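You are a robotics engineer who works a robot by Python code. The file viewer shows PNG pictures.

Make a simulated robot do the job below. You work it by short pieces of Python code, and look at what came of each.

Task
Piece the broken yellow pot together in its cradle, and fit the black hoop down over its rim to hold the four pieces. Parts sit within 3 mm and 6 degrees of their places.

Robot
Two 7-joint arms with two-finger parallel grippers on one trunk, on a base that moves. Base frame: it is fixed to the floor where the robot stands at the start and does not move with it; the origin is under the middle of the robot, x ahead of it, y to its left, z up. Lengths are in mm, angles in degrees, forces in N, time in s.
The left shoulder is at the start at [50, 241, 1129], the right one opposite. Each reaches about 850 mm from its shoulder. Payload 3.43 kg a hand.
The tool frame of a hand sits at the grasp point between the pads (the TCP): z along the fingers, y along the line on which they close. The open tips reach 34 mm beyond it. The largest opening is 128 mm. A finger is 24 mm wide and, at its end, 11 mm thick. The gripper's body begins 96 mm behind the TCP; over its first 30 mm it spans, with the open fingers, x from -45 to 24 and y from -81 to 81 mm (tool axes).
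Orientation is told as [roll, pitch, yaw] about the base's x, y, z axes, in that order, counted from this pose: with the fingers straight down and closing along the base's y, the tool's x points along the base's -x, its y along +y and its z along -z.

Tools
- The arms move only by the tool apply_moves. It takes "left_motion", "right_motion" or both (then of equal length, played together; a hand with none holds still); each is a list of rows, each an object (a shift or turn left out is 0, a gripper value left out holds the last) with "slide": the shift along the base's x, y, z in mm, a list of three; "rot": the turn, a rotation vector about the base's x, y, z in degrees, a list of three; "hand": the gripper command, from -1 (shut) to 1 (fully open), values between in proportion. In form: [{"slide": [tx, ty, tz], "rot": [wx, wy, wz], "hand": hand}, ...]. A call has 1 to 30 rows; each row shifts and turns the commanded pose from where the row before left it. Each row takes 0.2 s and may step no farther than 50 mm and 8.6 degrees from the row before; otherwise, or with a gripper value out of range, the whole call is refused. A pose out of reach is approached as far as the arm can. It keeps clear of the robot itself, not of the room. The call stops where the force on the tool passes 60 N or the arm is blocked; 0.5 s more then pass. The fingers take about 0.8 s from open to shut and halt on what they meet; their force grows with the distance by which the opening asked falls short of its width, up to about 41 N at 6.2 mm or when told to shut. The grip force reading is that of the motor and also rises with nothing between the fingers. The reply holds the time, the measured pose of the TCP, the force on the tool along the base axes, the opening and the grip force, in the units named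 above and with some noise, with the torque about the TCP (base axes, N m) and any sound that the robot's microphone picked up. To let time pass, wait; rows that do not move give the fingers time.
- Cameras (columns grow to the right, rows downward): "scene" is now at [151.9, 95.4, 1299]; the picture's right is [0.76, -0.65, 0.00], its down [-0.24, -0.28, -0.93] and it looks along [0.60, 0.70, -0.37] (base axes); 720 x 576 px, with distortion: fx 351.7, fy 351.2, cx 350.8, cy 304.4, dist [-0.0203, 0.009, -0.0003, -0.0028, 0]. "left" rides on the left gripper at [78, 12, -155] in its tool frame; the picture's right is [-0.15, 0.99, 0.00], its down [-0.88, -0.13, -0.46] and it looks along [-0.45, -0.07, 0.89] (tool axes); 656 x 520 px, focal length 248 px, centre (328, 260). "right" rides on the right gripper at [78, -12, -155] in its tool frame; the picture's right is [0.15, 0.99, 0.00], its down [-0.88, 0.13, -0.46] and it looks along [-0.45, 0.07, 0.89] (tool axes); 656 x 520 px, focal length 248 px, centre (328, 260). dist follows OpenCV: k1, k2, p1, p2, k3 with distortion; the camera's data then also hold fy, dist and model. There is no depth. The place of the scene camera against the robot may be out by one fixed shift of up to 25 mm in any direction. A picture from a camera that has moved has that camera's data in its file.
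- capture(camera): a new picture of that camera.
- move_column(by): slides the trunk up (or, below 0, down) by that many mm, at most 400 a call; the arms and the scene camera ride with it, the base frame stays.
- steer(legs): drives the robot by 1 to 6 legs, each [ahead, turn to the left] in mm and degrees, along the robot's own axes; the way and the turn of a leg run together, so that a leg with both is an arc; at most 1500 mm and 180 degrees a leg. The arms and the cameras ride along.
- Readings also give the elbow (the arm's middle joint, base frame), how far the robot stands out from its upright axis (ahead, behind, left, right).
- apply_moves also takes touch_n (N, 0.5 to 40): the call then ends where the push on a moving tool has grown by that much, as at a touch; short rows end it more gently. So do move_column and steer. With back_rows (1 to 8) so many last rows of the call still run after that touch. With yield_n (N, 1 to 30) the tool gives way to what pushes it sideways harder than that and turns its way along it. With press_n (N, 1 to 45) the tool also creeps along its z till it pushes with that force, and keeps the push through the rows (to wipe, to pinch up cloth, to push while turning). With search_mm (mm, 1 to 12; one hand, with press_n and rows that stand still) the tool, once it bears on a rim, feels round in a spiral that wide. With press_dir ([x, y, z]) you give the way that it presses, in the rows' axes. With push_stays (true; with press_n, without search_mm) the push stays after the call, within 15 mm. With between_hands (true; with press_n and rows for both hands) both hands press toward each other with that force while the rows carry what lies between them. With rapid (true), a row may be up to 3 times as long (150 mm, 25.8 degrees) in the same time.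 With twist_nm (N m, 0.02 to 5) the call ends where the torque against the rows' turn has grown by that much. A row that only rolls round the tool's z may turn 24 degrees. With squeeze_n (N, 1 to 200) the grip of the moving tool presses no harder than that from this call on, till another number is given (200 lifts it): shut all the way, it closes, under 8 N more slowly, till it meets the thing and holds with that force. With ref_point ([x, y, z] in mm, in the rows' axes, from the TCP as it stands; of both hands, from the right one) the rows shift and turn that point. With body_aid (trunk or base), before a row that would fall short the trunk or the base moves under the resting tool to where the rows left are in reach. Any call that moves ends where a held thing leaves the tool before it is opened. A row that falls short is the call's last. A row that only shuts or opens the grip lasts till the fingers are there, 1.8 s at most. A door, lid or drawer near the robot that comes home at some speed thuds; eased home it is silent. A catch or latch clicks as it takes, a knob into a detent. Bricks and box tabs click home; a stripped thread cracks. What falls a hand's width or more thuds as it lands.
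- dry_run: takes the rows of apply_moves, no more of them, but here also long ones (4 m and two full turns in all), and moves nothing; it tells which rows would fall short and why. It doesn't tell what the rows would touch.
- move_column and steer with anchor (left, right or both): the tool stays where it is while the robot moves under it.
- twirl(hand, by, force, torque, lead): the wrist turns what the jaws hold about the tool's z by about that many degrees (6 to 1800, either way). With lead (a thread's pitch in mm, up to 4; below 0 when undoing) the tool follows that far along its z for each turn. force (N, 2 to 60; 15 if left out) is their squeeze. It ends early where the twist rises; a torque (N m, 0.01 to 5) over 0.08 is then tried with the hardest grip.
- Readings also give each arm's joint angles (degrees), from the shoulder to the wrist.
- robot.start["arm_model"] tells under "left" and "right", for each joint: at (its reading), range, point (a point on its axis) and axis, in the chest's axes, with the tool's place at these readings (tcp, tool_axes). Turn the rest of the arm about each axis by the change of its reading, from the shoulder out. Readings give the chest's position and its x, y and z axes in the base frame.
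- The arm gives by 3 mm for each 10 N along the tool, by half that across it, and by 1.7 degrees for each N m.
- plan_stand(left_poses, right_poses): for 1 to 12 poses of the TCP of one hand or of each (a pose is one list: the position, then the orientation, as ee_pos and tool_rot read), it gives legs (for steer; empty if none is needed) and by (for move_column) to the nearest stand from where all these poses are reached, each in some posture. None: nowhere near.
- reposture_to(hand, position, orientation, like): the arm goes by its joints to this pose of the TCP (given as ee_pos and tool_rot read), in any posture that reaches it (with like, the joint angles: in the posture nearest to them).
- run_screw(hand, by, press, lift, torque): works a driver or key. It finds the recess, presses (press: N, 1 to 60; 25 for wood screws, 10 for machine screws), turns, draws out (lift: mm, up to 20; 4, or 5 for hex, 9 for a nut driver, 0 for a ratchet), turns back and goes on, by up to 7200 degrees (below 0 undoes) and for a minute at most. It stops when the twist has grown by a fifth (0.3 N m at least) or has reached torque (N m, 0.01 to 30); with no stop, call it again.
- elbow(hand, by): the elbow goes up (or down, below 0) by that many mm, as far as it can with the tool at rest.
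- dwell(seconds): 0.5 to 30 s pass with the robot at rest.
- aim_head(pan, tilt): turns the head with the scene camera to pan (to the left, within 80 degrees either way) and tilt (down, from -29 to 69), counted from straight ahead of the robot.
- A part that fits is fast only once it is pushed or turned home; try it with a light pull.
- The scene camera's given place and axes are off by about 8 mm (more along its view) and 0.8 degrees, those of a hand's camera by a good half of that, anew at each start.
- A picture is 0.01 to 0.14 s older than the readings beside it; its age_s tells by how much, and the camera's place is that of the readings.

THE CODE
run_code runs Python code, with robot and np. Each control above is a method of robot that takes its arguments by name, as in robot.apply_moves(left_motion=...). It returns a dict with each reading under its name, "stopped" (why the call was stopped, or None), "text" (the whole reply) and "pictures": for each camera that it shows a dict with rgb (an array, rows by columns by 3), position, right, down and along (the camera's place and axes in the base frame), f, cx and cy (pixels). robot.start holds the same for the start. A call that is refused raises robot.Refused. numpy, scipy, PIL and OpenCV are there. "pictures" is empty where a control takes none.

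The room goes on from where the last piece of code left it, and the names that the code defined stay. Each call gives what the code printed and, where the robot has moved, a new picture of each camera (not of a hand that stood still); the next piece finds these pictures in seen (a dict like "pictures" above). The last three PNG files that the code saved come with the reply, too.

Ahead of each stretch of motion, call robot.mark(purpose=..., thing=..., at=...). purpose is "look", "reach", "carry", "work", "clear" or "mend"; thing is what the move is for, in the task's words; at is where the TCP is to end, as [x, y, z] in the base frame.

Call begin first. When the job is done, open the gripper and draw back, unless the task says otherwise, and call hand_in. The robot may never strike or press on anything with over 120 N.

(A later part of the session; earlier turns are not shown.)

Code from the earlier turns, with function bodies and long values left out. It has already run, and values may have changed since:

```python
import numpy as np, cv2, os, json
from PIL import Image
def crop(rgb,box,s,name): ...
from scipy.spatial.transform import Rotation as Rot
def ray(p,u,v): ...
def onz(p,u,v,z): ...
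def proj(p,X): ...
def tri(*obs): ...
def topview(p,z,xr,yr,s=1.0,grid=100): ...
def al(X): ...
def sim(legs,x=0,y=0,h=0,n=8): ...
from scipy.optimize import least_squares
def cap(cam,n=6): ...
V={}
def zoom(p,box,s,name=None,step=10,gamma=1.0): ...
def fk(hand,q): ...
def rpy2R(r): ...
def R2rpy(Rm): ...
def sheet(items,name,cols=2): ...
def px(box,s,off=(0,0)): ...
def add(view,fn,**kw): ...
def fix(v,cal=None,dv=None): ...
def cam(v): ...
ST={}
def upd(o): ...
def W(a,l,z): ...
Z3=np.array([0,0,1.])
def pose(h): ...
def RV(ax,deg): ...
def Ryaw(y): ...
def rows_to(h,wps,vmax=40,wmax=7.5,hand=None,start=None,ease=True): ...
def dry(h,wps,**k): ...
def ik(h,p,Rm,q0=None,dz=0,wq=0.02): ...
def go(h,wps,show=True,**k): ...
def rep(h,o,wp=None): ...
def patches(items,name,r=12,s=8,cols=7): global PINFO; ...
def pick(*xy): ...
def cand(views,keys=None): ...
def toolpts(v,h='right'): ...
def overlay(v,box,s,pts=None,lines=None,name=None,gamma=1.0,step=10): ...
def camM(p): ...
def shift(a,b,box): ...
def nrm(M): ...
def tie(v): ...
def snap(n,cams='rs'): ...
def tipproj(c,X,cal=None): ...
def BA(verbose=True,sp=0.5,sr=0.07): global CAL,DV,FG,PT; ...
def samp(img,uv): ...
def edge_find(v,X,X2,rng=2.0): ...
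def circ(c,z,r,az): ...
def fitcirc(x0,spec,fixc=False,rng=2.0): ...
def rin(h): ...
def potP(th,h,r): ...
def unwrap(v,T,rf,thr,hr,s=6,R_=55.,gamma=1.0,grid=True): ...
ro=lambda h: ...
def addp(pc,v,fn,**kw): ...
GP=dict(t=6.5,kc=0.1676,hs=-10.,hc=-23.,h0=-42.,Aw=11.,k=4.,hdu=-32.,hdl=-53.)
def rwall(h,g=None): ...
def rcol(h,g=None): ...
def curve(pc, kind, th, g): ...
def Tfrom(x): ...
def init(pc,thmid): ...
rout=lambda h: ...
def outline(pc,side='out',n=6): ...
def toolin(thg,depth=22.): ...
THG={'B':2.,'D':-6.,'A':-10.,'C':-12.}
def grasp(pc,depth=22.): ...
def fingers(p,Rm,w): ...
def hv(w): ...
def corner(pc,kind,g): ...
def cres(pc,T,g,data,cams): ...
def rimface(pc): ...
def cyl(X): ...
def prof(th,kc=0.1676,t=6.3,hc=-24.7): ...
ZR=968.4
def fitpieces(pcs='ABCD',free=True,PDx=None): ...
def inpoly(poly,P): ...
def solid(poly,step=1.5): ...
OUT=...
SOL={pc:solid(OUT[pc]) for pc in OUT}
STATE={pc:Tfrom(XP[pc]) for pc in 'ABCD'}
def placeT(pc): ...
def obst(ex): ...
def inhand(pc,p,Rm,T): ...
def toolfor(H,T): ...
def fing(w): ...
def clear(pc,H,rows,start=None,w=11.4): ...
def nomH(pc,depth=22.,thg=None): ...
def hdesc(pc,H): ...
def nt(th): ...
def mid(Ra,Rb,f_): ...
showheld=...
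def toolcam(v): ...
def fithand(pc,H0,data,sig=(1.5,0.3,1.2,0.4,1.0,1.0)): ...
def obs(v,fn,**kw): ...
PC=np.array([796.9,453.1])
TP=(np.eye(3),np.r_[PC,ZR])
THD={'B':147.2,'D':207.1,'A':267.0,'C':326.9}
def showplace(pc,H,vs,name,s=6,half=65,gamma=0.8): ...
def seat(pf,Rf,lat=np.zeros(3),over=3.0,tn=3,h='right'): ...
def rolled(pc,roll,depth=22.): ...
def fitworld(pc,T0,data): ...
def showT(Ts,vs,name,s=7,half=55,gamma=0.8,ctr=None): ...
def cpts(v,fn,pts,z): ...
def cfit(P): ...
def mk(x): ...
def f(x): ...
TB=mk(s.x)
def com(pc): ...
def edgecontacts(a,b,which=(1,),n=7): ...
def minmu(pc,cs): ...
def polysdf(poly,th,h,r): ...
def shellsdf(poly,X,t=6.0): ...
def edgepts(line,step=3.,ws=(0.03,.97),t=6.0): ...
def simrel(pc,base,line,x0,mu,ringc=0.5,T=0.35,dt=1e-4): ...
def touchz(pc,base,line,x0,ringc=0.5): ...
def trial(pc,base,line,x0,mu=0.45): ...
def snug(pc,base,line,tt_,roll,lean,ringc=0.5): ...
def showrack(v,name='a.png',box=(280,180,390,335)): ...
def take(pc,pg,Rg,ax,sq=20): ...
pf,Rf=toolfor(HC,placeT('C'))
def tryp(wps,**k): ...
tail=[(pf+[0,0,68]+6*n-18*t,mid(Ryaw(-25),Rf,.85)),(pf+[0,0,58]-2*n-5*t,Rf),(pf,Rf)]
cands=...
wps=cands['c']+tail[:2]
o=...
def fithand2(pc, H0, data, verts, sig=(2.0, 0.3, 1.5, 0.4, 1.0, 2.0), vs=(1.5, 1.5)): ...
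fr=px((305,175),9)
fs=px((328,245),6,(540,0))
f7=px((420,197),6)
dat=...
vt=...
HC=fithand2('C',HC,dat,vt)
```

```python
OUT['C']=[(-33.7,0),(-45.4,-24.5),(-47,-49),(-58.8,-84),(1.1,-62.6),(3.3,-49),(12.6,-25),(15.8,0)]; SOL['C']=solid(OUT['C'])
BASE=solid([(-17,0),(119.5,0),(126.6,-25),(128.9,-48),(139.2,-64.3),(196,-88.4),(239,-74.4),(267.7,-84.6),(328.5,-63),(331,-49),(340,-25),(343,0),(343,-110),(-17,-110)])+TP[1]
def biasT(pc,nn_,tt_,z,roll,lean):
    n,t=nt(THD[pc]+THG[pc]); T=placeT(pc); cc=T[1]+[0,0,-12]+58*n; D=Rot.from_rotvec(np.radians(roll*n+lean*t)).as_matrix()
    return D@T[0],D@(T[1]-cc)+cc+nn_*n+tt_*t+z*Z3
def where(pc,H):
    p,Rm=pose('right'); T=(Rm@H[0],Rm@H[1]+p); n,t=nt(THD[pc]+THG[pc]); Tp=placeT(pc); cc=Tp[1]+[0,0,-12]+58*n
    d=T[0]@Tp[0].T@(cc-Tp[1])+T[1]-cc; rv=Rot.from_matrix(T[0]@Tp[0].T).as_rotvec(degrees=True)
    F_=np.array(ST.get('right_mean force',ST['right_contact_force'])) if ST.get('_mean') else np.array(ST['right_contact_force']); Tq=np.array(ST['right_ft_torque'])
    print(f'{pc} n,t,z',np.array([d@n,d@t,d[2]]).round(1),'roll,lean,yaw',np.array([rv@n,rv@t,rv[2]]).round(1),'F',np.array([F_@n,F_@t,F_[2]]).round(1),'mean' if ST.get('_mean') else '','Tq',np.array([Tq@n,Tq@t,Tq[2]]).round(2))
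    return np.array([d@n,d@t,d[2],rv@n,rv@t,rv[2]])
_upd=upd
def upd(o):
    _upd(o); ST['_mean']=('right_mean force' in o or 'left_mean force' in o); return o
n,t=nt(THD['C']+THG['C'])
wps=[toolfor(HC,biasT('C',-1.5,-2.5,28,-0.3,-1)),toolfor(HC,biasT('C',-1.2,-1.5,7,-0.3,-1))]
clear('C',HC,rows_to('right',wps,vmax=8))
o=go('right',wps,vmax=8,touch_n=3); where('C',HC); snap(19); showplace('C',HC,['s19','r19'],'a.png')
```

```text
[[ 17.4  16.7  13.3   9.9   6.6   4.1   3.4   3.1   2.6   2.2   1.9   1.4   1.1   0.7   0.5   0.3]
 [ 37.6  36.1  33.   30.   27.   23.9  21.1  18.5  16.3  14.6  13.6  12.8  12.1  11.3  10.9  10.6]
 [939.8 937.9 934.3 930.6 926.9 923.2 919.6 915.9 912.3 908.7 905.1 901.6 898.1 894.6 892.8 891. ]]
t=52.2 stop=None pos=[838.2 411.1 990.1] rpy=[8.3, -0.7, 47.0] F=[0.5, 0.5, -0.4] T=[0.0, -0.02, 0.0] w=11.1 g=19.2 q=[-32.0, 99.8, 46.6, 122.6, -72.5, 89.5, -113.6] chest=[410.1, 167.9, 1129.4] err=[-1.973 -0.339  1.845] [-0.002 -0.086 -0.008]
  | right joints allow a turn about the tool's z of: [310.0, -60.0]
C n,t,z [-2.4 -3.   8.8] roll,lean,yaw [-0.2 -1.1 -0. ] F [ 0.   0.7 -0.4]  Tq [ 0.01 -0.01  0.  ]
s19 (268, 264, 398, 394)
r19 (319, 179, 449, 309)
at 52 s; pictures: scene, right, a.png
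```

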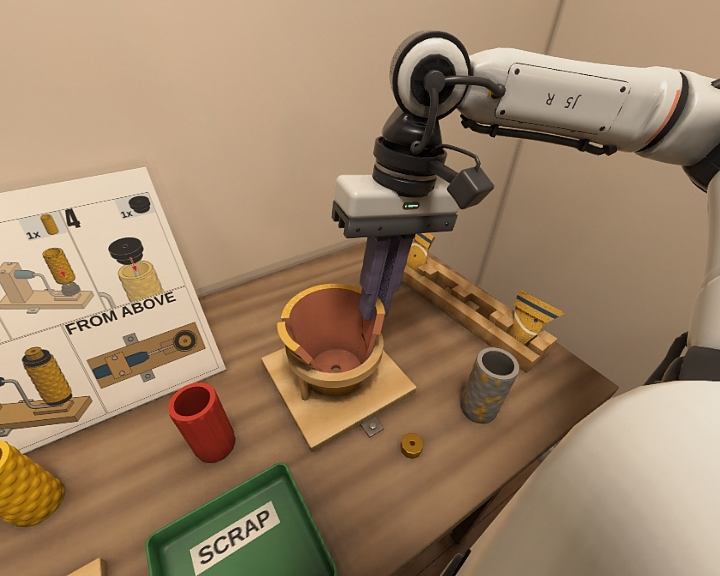

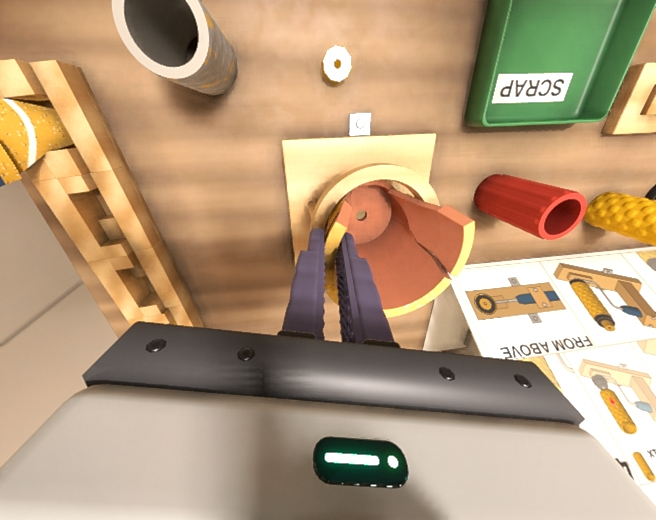

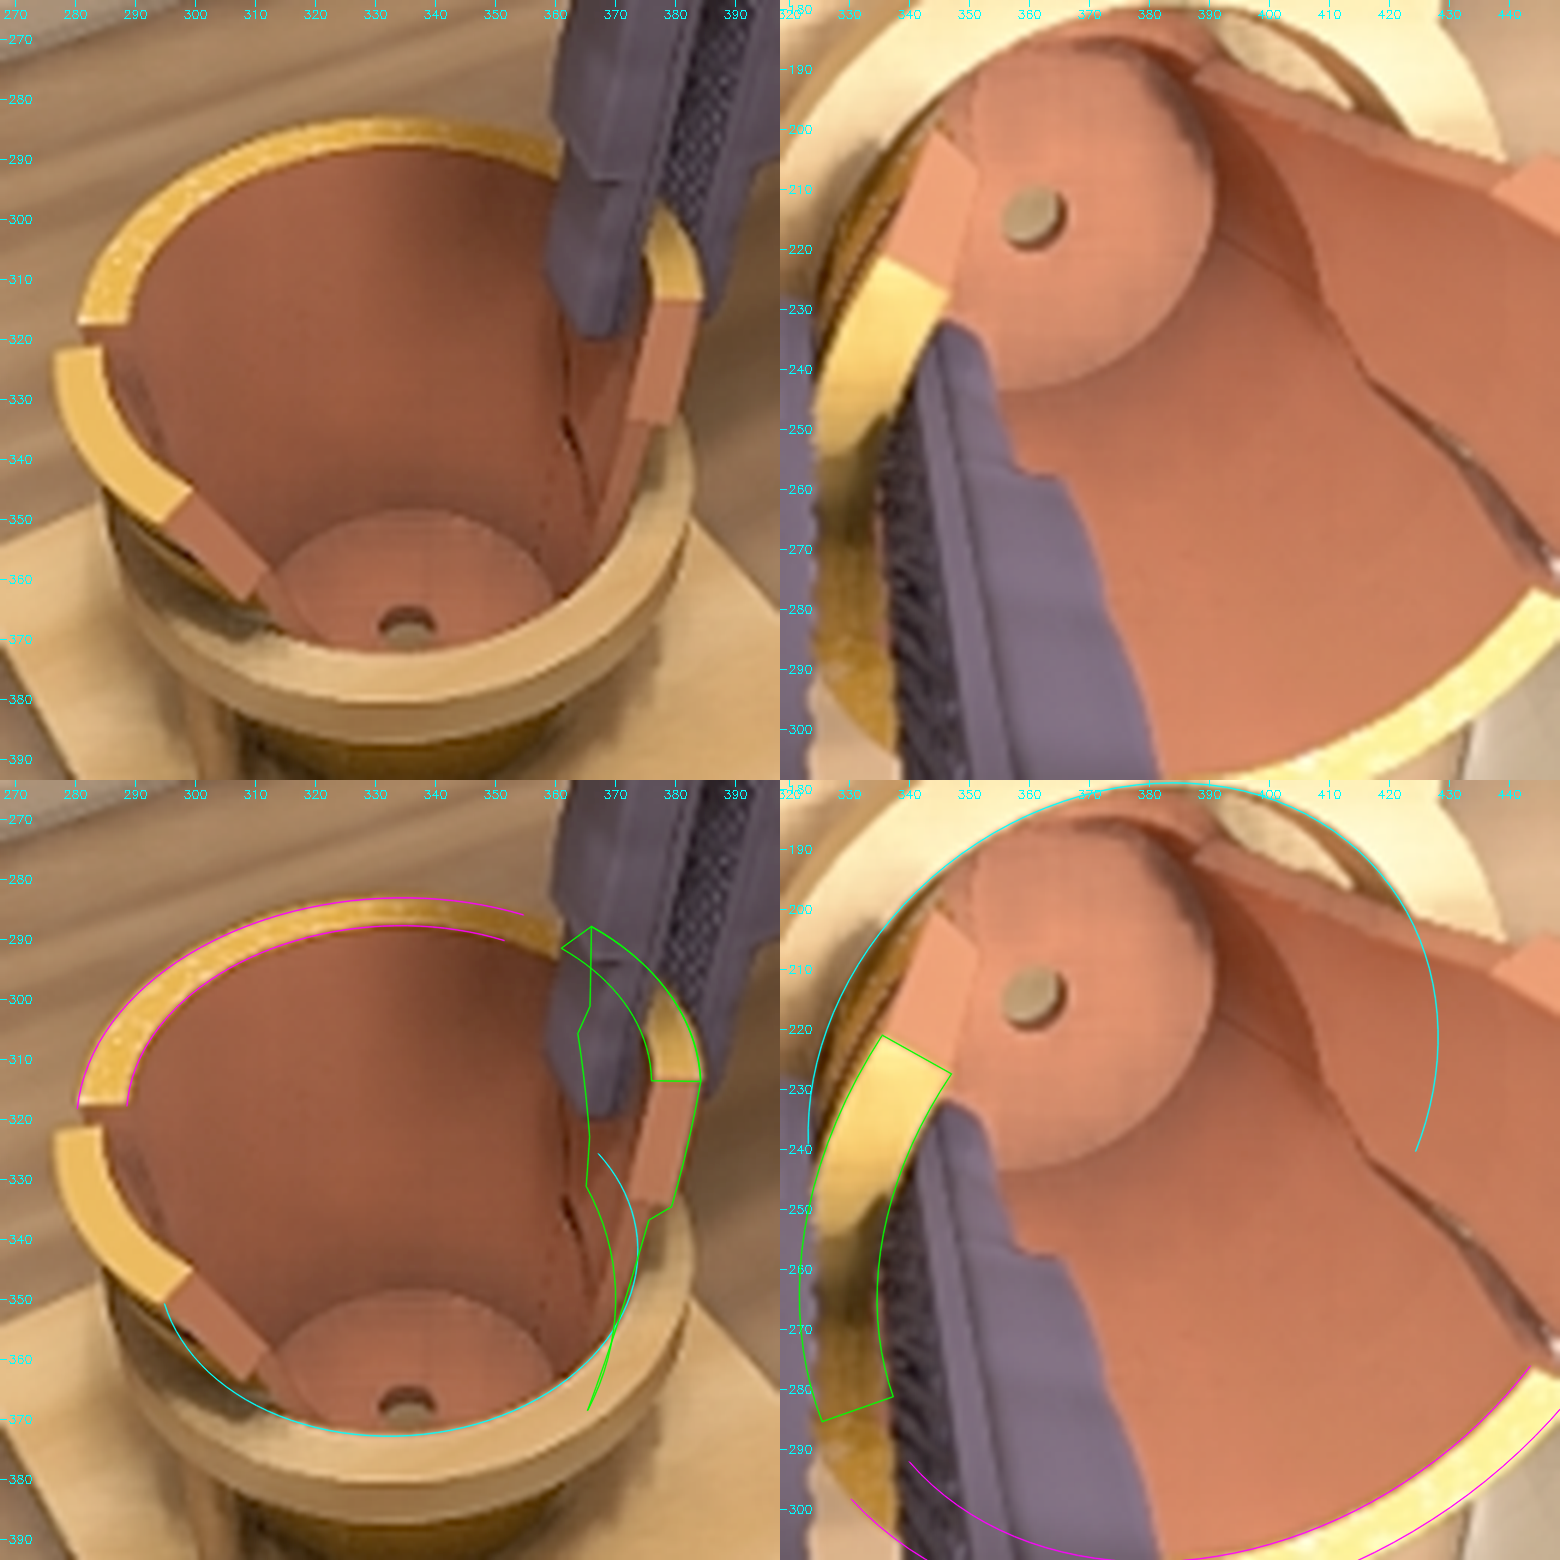

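```python
def step(pc,H,tgt,nrows,tn=5,still=0,extra=0):
    pf,Rf=toolfor(H,biasT(pc,*tgt)); p,Rm=pose('right'); d=(pf-p)/nrows; rv=Rot.from_matrix(Rf@Rm.T).as_rotvec(degrees=True)/nrows
    rows=[{'slide':[float(x) for x in d],'rot':[float(x) for x in rv]} for i in range(nrows)]+[{'slide':[0,0,-0.8]}]*extra+[{}]*still
    o=upd(robot.apply_moves(right_motion=rows,touch_n=tn)); print('t',o['t'],o['stopped']); where(pc,H); return o
o=step('C',HC,(-0.9,-1.2,3,-0.3,-1),3)
if not o['stopped']: o=step('C',HC,(-0.5,-1.0,0.5,-0.3,-1),2,extra=5,tn=5)
o=upd(robot.dwell(seconds=0.6)); where('C',HC); snap(20); showplace('C',HC,['s20','r20'],'a.png')
```

```text
t 53.1 None
C n,t,z [-1.1 -1.   1.4] roll,lean,yaw [-0.2 -1.  -0. ] F [-1.6 -0.   0.6]  Tq [ 0.    0.04 -0.02]
t 54.7 None
C n,t,z [-0.3 -0.8 -1.4] roll,lean,yaw [-0.1 -0.8 -0.3] F [-1.5  2.   2. ]  Tq [ 0.07  0.19 -0.08]
C n,t,z [-0.2 -0.8 -1.5] roll,lean,yaw [-0.1 -0.8 -0.3] F [-1.4  1.5  2.6] mean Tq [ 0.06  0.17 -0.12]
s20 (268, 264, 398, 394)
r20 (326, 181, 456, 311)
at 55 s; pictures: scene, right, a.png
```

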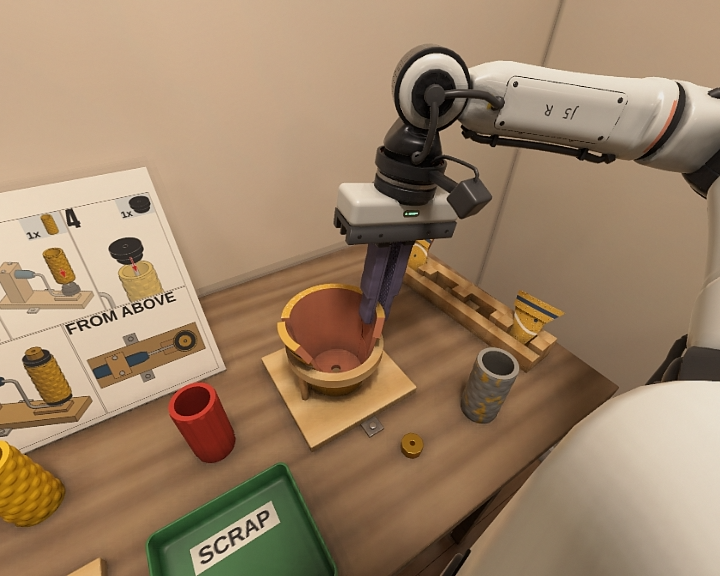

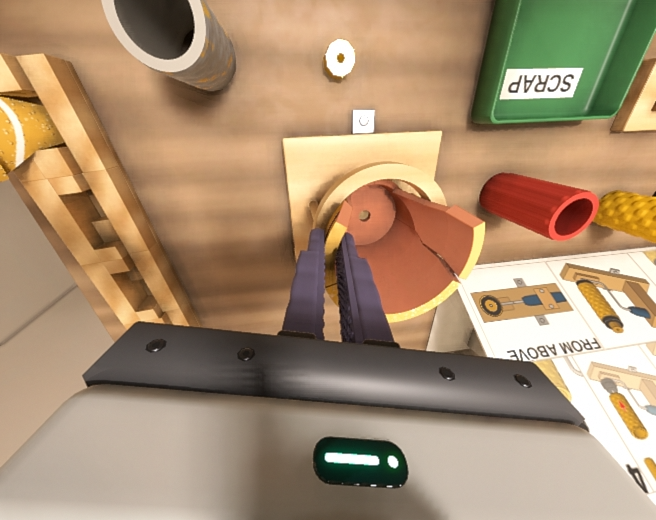

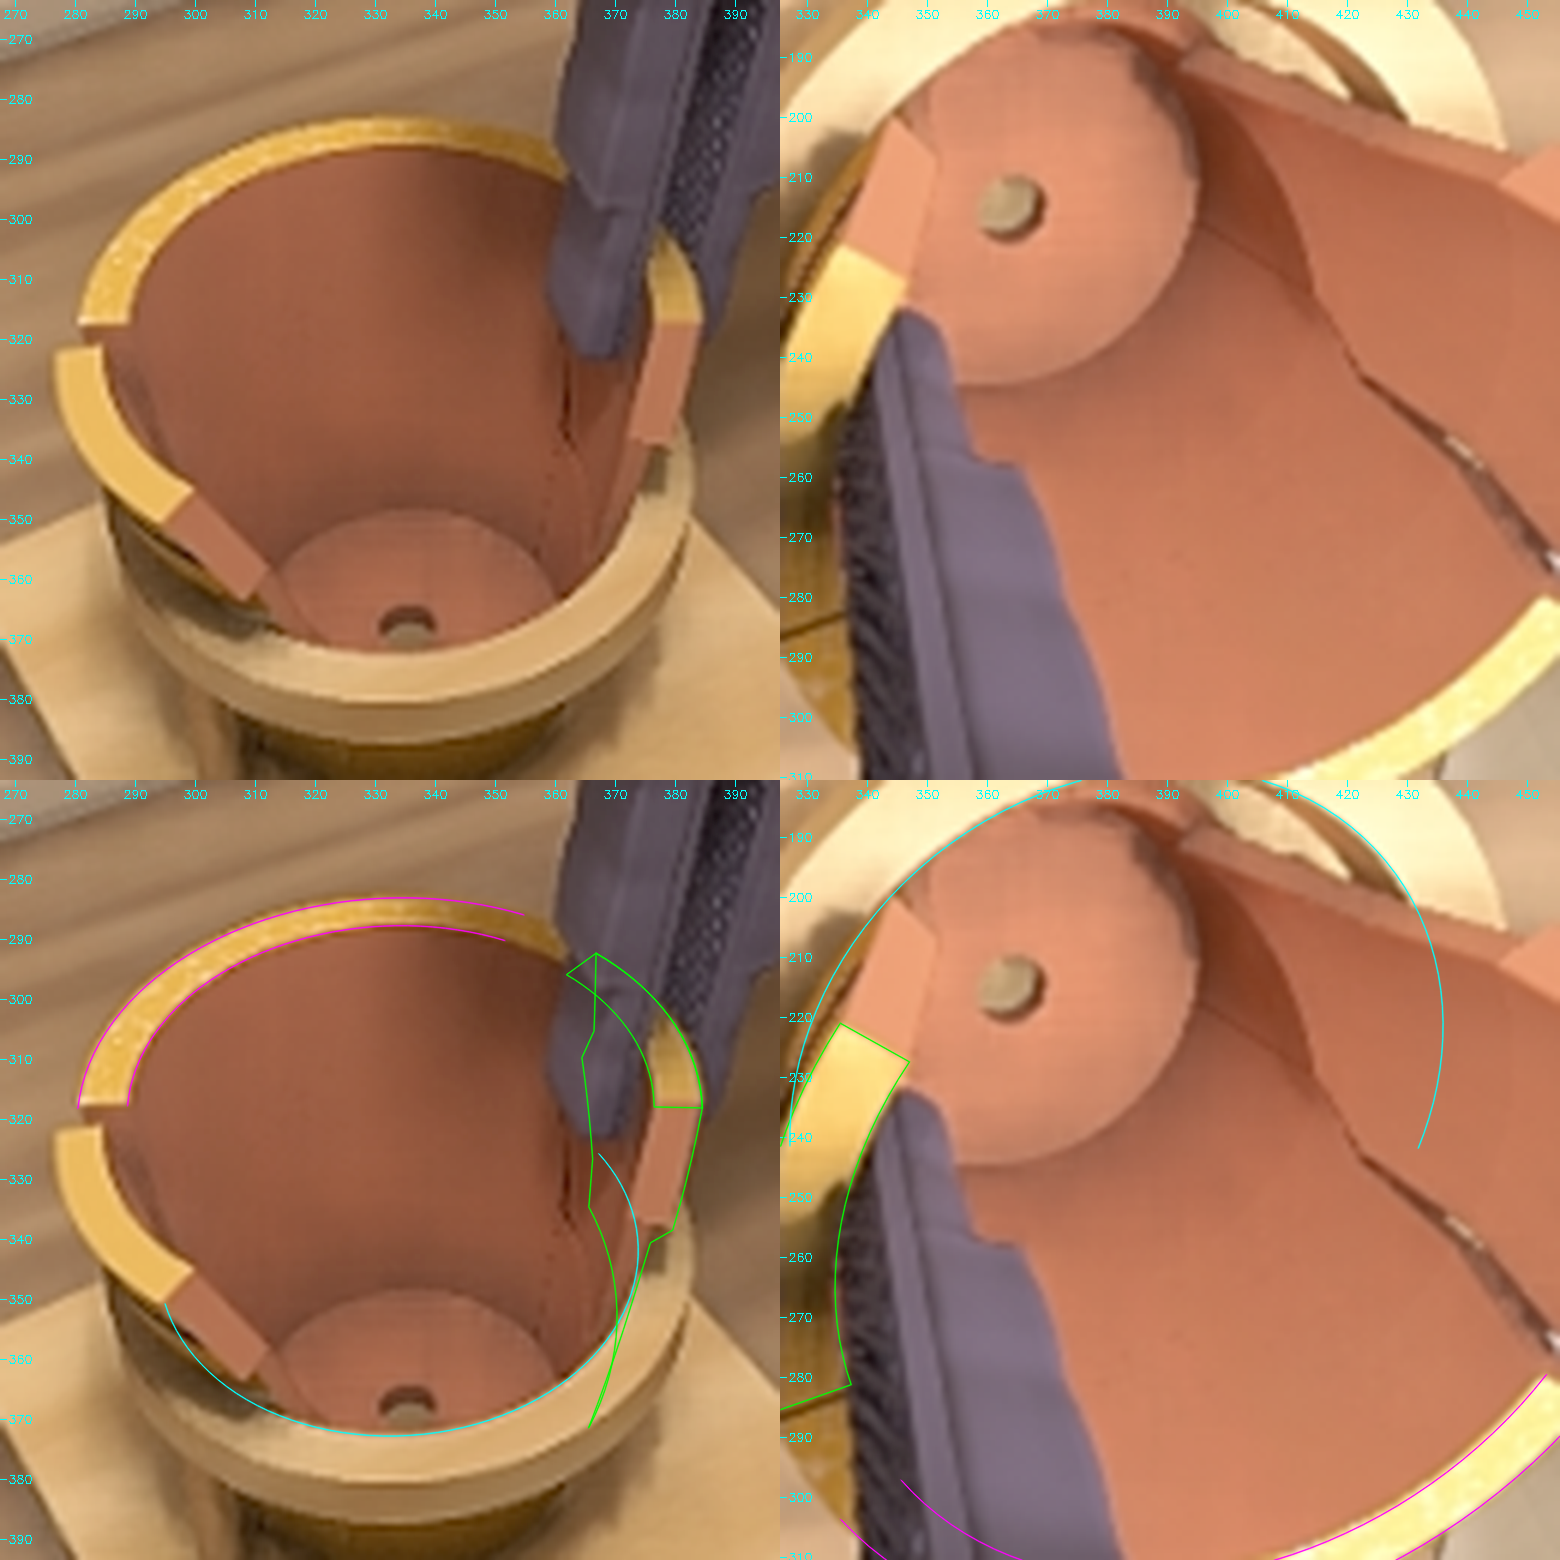

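```python
robot.mark(purpose="work",thing="second pot piece",at=[float(x) for x in pose('right')[0]-[0,0,1]])
o=upd(robot.apply_moves(right_motion=[{'slide':[0,0,-0.8]},{'slide':[0,0,-0.8]},{},{},{},{}])); where('C',HC); snap(21)
print(shift(V['s20'],V['s21'],(370,305,388,340)),shift(V['s20'],V['s21'],(276,318,312,362)))
```

```text
C n,t,z [ 0.6 -0.8 -1.9] roll,lean,yaw [-0.3 -0.7 -0.2] F [-0.8  1.7  6.4] mean Tq [-0.08  0.22 -0.03]
[-0.054 -0.303] [-0.015 -0.019]
at 57 s; pictures: scene
```

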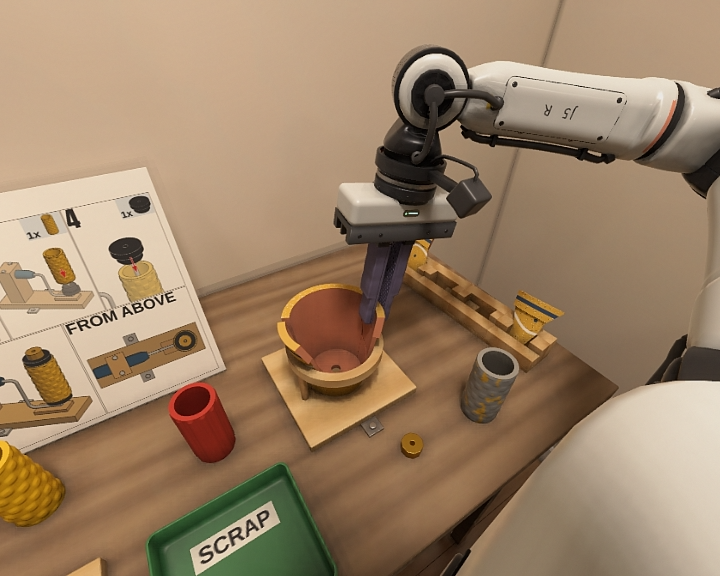

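```python
def release(nm,back=34):
    p0,R0_=pose('right'); robot.mark(purpose="clear",thing=nm,at=[float(x) for x in p0-back*R0_[:,2]])
    o=upd(robot.apply_moves(right_motion=[{'hand':hv(15)},{'hand':hv(20)},{'hand':hv(30)}]+rows_to('right',[(p0-back*R0_[:,2],R0_)],vmax=17))); rep('right',o); return o
release("second pot piece"); snap(22)
def showall(vs,name,pcs,s=6,half=68,Ts=None):
    ims=[]
    for v in vs:
        c=proj(cam(v),np.r_[PC,ZR-12])[0].astype(int); hf=half if v[0]=='s' else half+22; box=(int(c[0]-hf),int(c[1]-hf),int(c[0]+hf),int(c[1]+hf)); ss=s*half/hf; az=np.arange(0,361,3.)
        ln=[(circ(PC,ZR,65.6,az),(255,0,255)),(circ(PC,ZR,55.3,az),(255,0,255))]+[rimface(pc)@T[0].T+T[1] for pc in pcs for T in [(Ts or {}).get(pc,placeT(pc))]]
        ims.append(np.vstack([zoom(V[v],box,ss,gamma=.9),overlay(v,box,ss,lines=ln,gamma=.9)])); print(v,box,ss)
    h=min(i.shape[0] for i in ims); Image.fromarray(np.hstack([i[:h] for i in ims])).save(name)
showall(['s22','r22'],'a.png','C')
```

```text
t=59.0 stop=None pos=[ 844.7  405.4 1011.5] rpy=[8.3, -0.8, 47.2] F=[-0.3, 0.1, 0.0] T=[-0.02, 0.01, 0.0] w=29.8 g=0.1 q=[-28.6, 99.4, 47.4, 121.2, -70.4, 93.2, -114.8] chest=[410.0, 167.8, 1129.4]
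  | right joints allow a turn about the tool's z of: [320.0, -50.0]
s22 (264, 254, 400, 390) 6.0
r22 (299, 150, 479, 330) 4.533333333333333
at 59 s; pictures: scene, right, a.png
```

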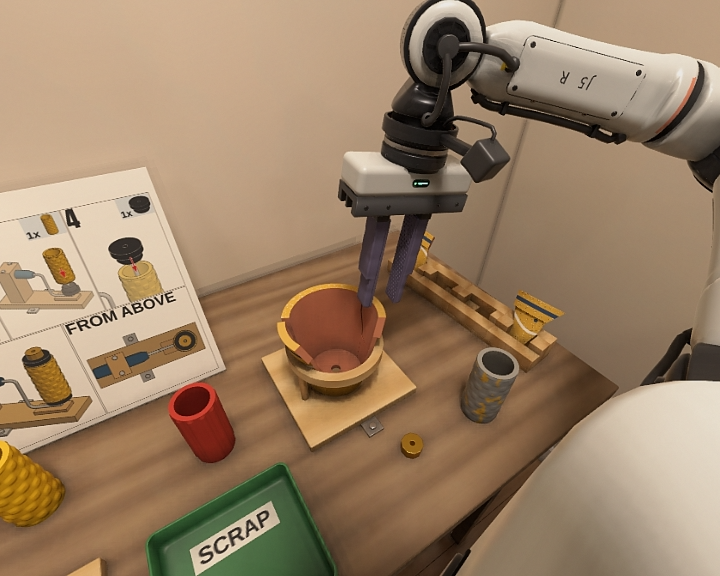

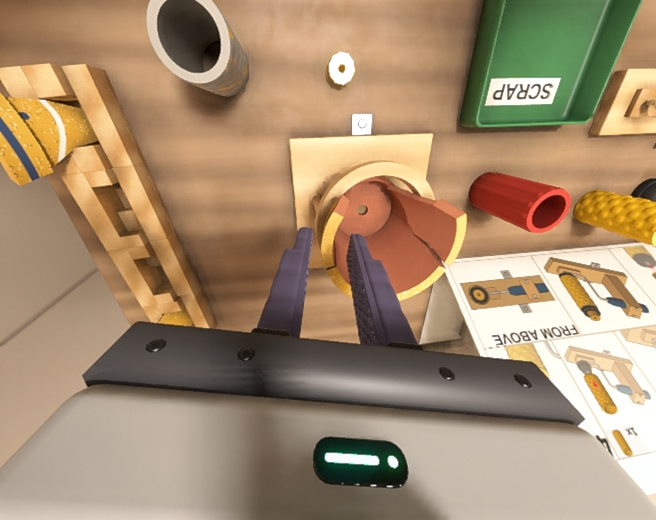

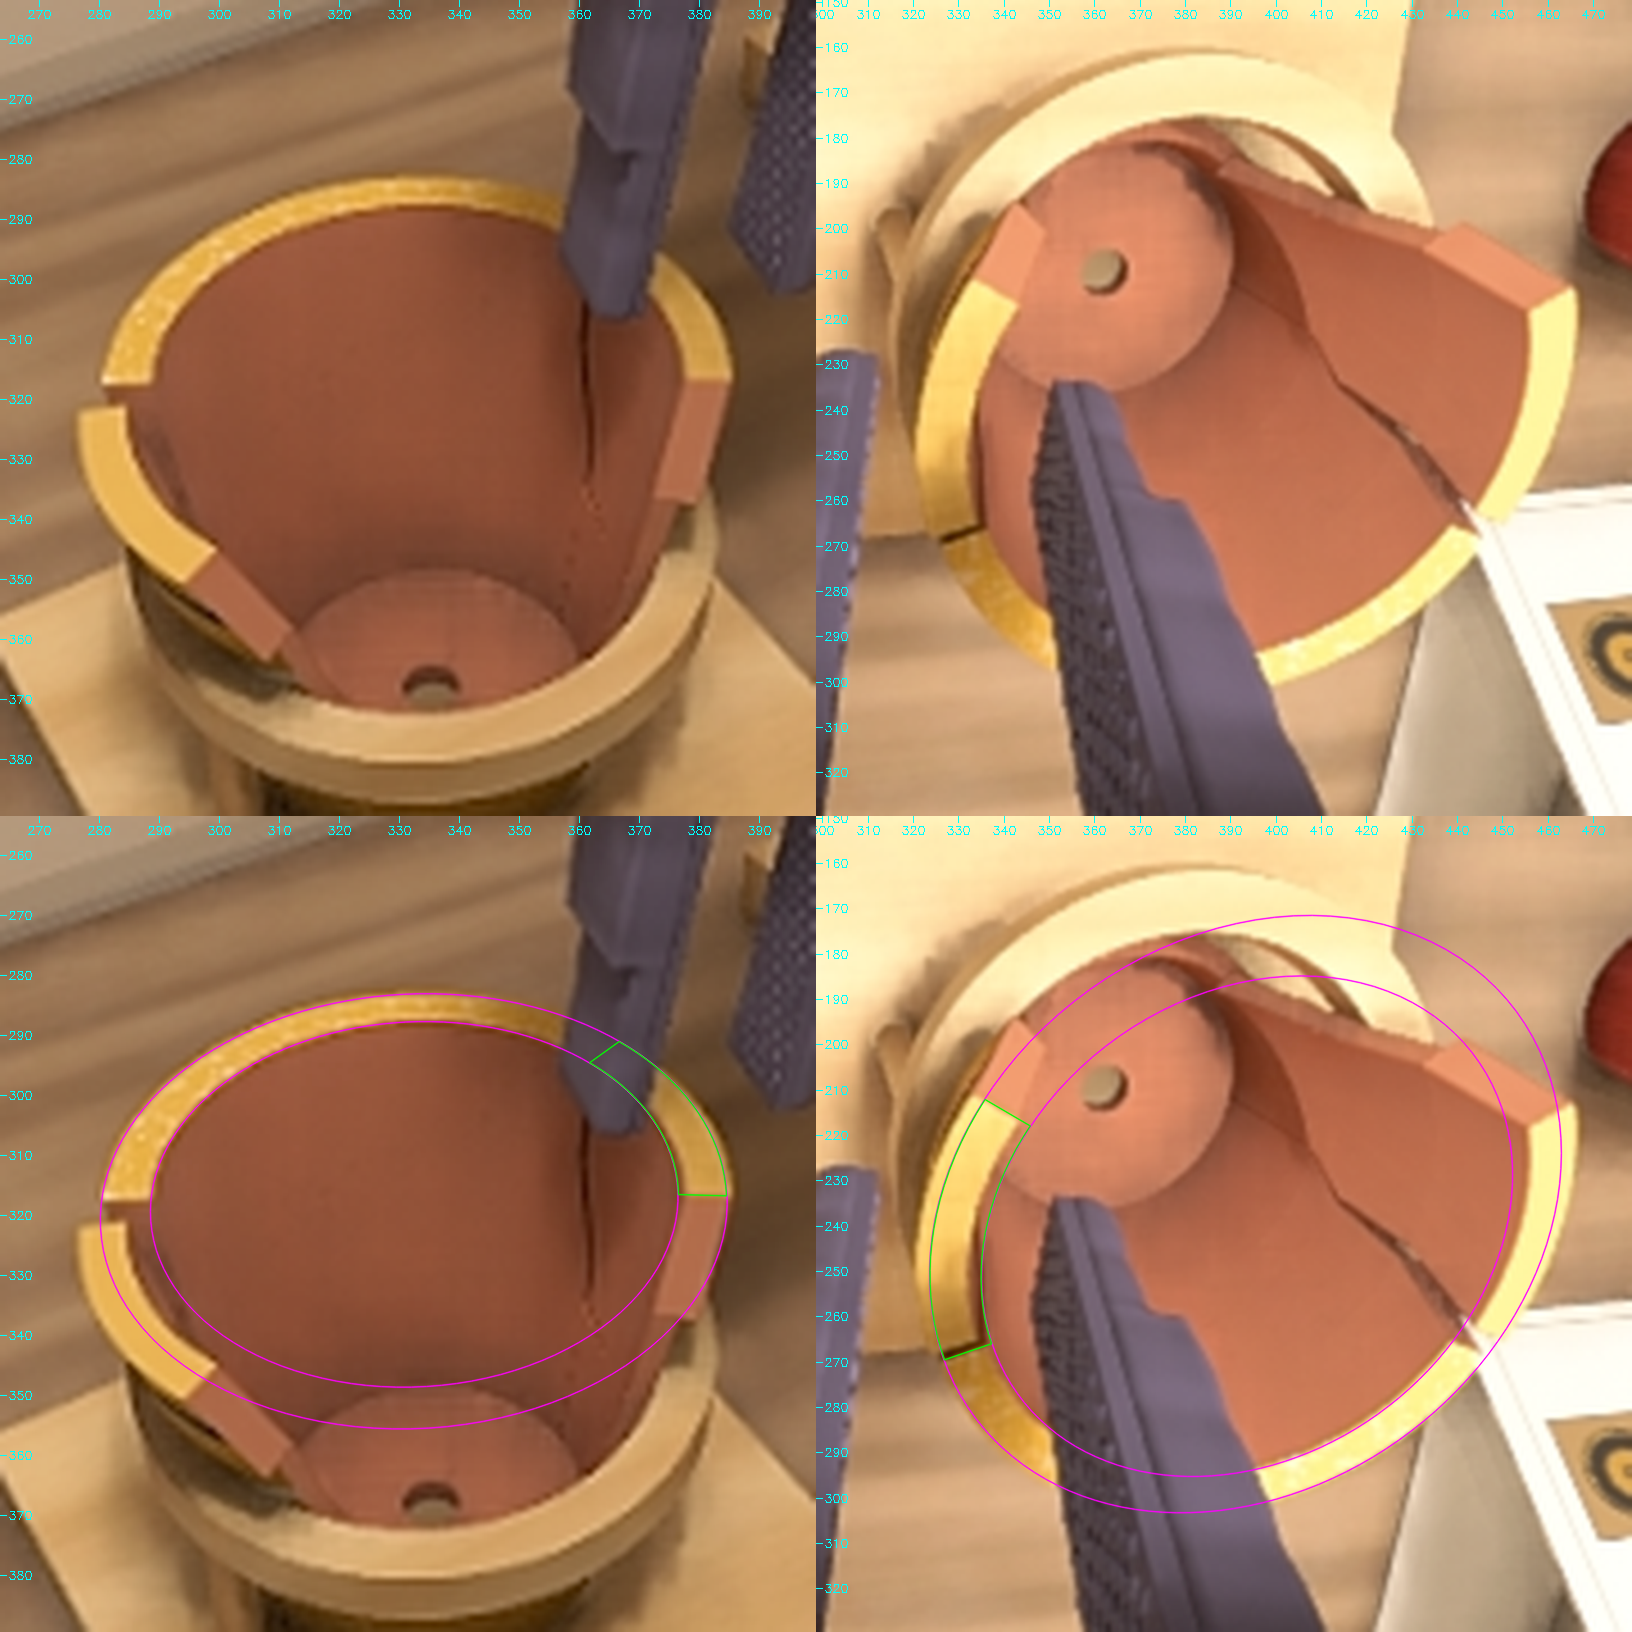

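```python
def fitworld2(pc,data,verts,x0=None,vs=(0.8,0.8)):
    cams={v:cam(v) for v in {d[0] for d in data}|{d[0] for d in verts}}; Tp=placeT(pc); ids=sorted({d[1] for d in verts})
    n,t=nt(THD[pc]+THG[pc]); c=Tp[1]+[0,0,-12]+58*n
    def mk(x):
        D=Rot.from_rotvec(np.radians(x[3]*n+x[4]*t+x[5]*Z3)).as_matrix(); return D@Tp[0],D@(Tp[1]-c)+c+x[0]*n+x[1]*t+x[2]*Z3
    def f(x):
        T=mk(x); r=[0.3*x[:6]/[5,3,3,2,6,3],0.4*x[6:]/np.tile(vs,len(ids)),cres(pc,T,GP,data,cams)]
        for v,i,side,uv in verts:
            th,h=np.array(OUT[pc][i])+x[6+2*ids.index(i):8+2*ids.index(i)]
            rr={'o':rwall(h),'i':rin(h),'c':rcol(h)}[side]; r.append(0.8*(proj(cams[v],T[0]@potP(np.array(th),np.array(h),np.array(rr))+T[1])[0]-uv))
        return np.concatenate(r)
    s=least_squares(f,np.zeros(6+2*len(ids)),loss='soft_l1',f_scale=0.7); sd=np.sqrt(np.diag(np.linalg.inv(s.jac.T@s.jac)))*0.4
    print(pc,'n,t,z,roll,lean,yaw',s.x[:6].round(1),'+-',sd[:6].round(1),'rms',np.std(s.fun[6:]).round(2))
    for j,i in enumerate(ids): print('  vertex',i,(np.array(OUT[pc][i])+s.x[6+2*j:8+2*j]).round(1))
    T=mk(s.x); cm=com(pc)[0]; print('  centroid shift',(T[0]@cm+T[1]-Tp[0]@cm-Tp[1]).round(1),'top radii',[cyl(T[0]@potP(np.array(float(a)),np.array(0.),np.array(65.5))+T[1]) for a in(OUT[pc][0][0],THG[pc],OUT[pc][-1][0])])
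    return T
fr=px((341,169),8); f2=px((264,254),6); f3=px((299,150),4.5333,(816,0))
datB=obs('r18',fr,iR=[(710,346)],cR=[(783,310)],iL=[(633,678)],cL=[(685,692)])+obs('s22',f2,cL=[(78,411)],iL=[(125,405)],cR=[(185,586)],iR=[(217,551)])+obs('r13',px((318,165),6,(780,0)),cL=[(869,205)],iL=[(927,245)],iR=[(855,537)],topin=[(868,350),(850,450)])
vtB=[('r18',6,'i',fr(551,252)),('r18',6,'c',fr(616,208)),('r18',3,'i',fr(388,398)),('r18',2,'i',fr(432,476)),('r18',4,'i',fr(237,140)),('s22',6,'c',f2(271,664)),('s22',6,'i',f2(298,629))]
TB=fitworld2('B',datB,vtB,vs=(1.2,1.2)); STATE['B']=TB
datC=obs('s22',f2,cL=[(733,378)],iL=[(685,377)])+obs('r22',f3,cL=[(975,277)],iL=[(1019,304)],cR=[(937,540)],iR=[(980,523)],topin=[(968,430)],top=[(916,430)])
TC=fitworld2('C',datC,[('s22',1,'c',f2(695,505)),('s22',1,'i',f2(655,497)),('r22',1,'c',f3(1017,202)),('r22',1,'i',f3(1046,231))]); STATE['C']=TC
FLIP=RV(Z3,180)
pt_,Rt=toolin(THG['B'],22); pg=TB[0]@pt_+TB[1]; Rg=TB[0]@Rt@FLIP; ax=Rg[:,2]; print(pg,R2rpy(Rg))
p0,R0_=pose('right'); wps=[((p0+pg-34*ax)/2+[0,0,8],mid(R0_,Rg,.5)),(pg-34*ax,Rg)]
clear('x',None,rows_to('right',wps,vmax=30),w=30); dry('right',wps+[(pg,Rg)],vmax=30);
```

```text
B n,t,z,roll,lean,yaw [ 3.6  0.7 -2.9  0.6  6.7  0.9] +- [0.2 0.2 0.3 0.4 0.6 0.4] rms 0.26
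  vertex 2 [-17.6 -48.7]
  vertex 3 [ -8.  -63.6]
  vertex 4 [ 48.  -88.2]
  vertex 6 [ 32.6 -24.6]
  centroid shift [-1.5 -0.  -2. ] top radii [array([122.5,  -3.3,  70.1]), array([149.8,  -3.9,  70.5]), array([168.5,  -3.2,  70.1])]
C n,t,z,roll,lean,yaw [ 1.7 -0.4 -0.8  0.1  1.7 -0.4] +- [0.3 0.4 0.7 0.9 1.2 0.6] rms 0.37
  vertex 1 [-45.6 -24.9]
  centroid shift [ 0.6 -1.  -0.6] top radii [array([293.5,  -0.9,  67.4]), array([318. ,  -1.1,  67.6]), array([341.5,  -0.8,  67.4])]
[737.938 487.618 977.627] [-16.176   0.634  60.029]
[[ 0.   0.   0.   0.   0.   0.   0.   0.   0.   0.   0.   0. ]
 [10.5 11.3 12.9 16.  23.3 31.  20.4 13.8 11.9 12.  12.1 15.2]
 [ 0.   0.   0.   0.   0.   0.   0.   0.   0.   0.   0.   0. ]]
7 rows
every row is in reach
at 59 s; pictures: scene
```

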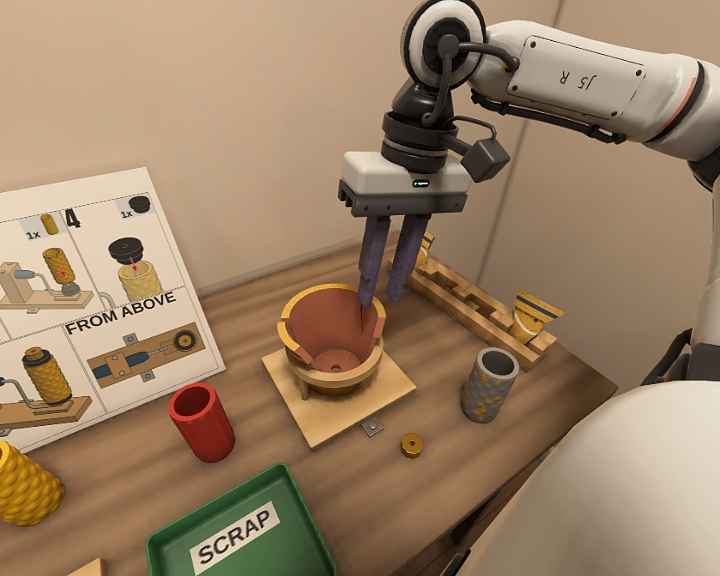

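```python
wps=[((p0+pg-38*ax)/2+[0,0,14],mid(R0_,Rg,.5)),(pg-38*ax,Rg)]
robot.mark(purpose="mend",thing="first pot piece",at=[float(x) for x in pg])
o=go('right',wps,vmax=28); snap(23)
ln=[rimface('B')@TB[0].T+TB[1]]; box=(280,170,390,300)
Image.fromarray(np.hstack([zoom(V['r23'],box,7),overlay('r23',box,7,lines=ln+[(circ(PC,ZR,55.3,np.arange(0,120,3.)),(255,0,255))])])).save('a.png')
```

```text
t=60.9 stop=None pos=[ 728.4  493.7 1013. ] rpy=[-16.1, 0.5, 59.9] F=[0.2, -0.4, 0.0] T=[0.02, 0.02, -0.01] w=29.8 g=0.1 q=[-49.8, 146.7, 60.1, 106.5, -63.2, 92.8, -105.5] chest=[412.6, 169.3, 1131.8] err=[-0.57   0.444 -1.121] [ 0.154 -0.001 -0.13 ]
  | right joints allow a turn about the tool's z of: [270.0, -70.0]
at 61 s; pictures: scene, right, a.png
```

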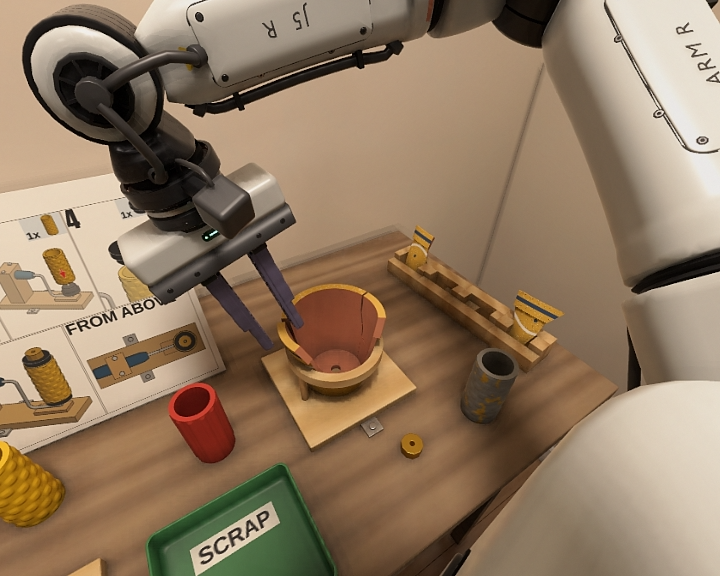

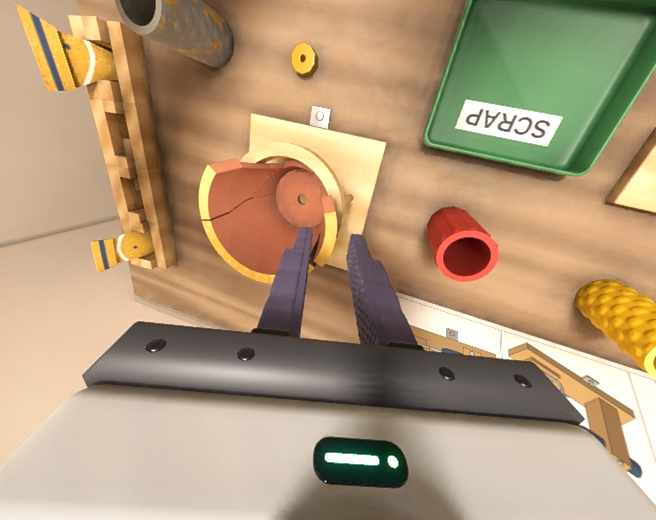

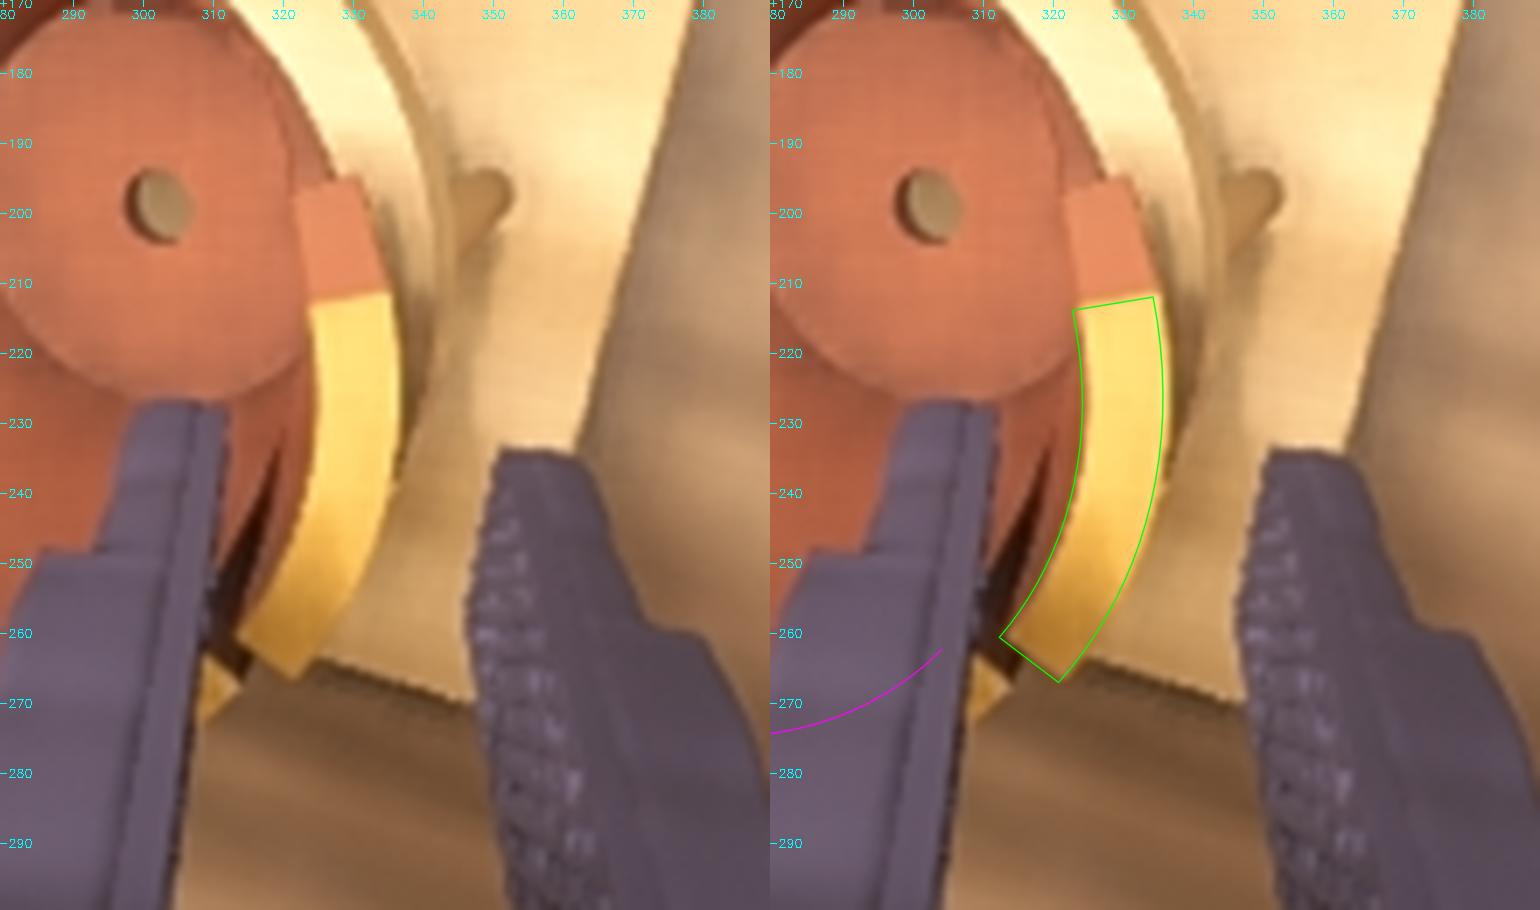

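```python
o=go('right',[(pg-19*ax,Rg),(pg,Rg)],vmax=12,touch_n=4)
p,_=pose('right'); d=pg-p; print(d@Rg)
d=d if np.abs(d@Rg)[:2].max()>1.0 else 0*d
o=upd(robot.apply_moves(right_motion=[{'slide':[float(x) for x in d]},{'hand':-1},{},{},{},{}] if d.any() else [{'hand':-1},{},{},{},{}],squeeze_n=20)); rep('right',o,(pg,Rg)); snap(24)
p,Rm=pose('right'); HB=inhand('B',p,Rm,TB); print(hdesc('B',(FLIP@HB[0],FLIP@HB[1]))); where('B',HB)
showheld('B',HB,['s24','r24'],'a.png',7)
```

```text
t=62.9 stop=None pos=[738.4 487.6 978.7] rpy=[-16.4, 0.9, 59.9] F=[0.0, -1.1, -0.4] T=[0.02, -0.01, -0.03] w=29.8 g=0.0 q=[-52.2, 145.4, 57.1, 109.4, -66.5, 88.8, -104.5] chest=[412.5, 169.3, 1131.8] err=[ 0.462 -0.018  1.073] [-0.342 -0.061 -0.126]
  | right joints allow a turn about the tool's z of: [270.0, -70.0]
[0.203 0.692 0.919]
t=65.0 stop=None pos=[738.7 487.4 978.7] rpy=[-16.5, 0.9, 59.9] F=[0.7, -0.5, 0.8] T=[-0.01, -0.02, 0.0] w=11.1 g=17.5 q=[-52.1, 145.5, 57.1, 109.4, -66.5, 88.9, -104.5] chest=[412.6, 169.3, 1131.8] err=[ 0.762 -0.218  1.073] [-0.392 -0.148 -0.125]
  | right joints allow a turn about the tool's z of: [270.0, -70.0]
(array([-0.06, -1.17,  0.81]), array([ 0.32,  0.29, -0.05]))
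B n,t,z [ 3.6  0.7 -2.9] roll,lean,yaw [0.6 6.7 0.9] F [-0.4  0.   0.2] mean Tq [-0.    0.02  0.  ]
s24 (np.int64(255), np.int64(301), np.int64(345), np.int64(411))
r24 (np.int64(285), np.int64(176), np.int64(375), np.int64(286))
at 65 s; pictures: scene, right, a.png
```

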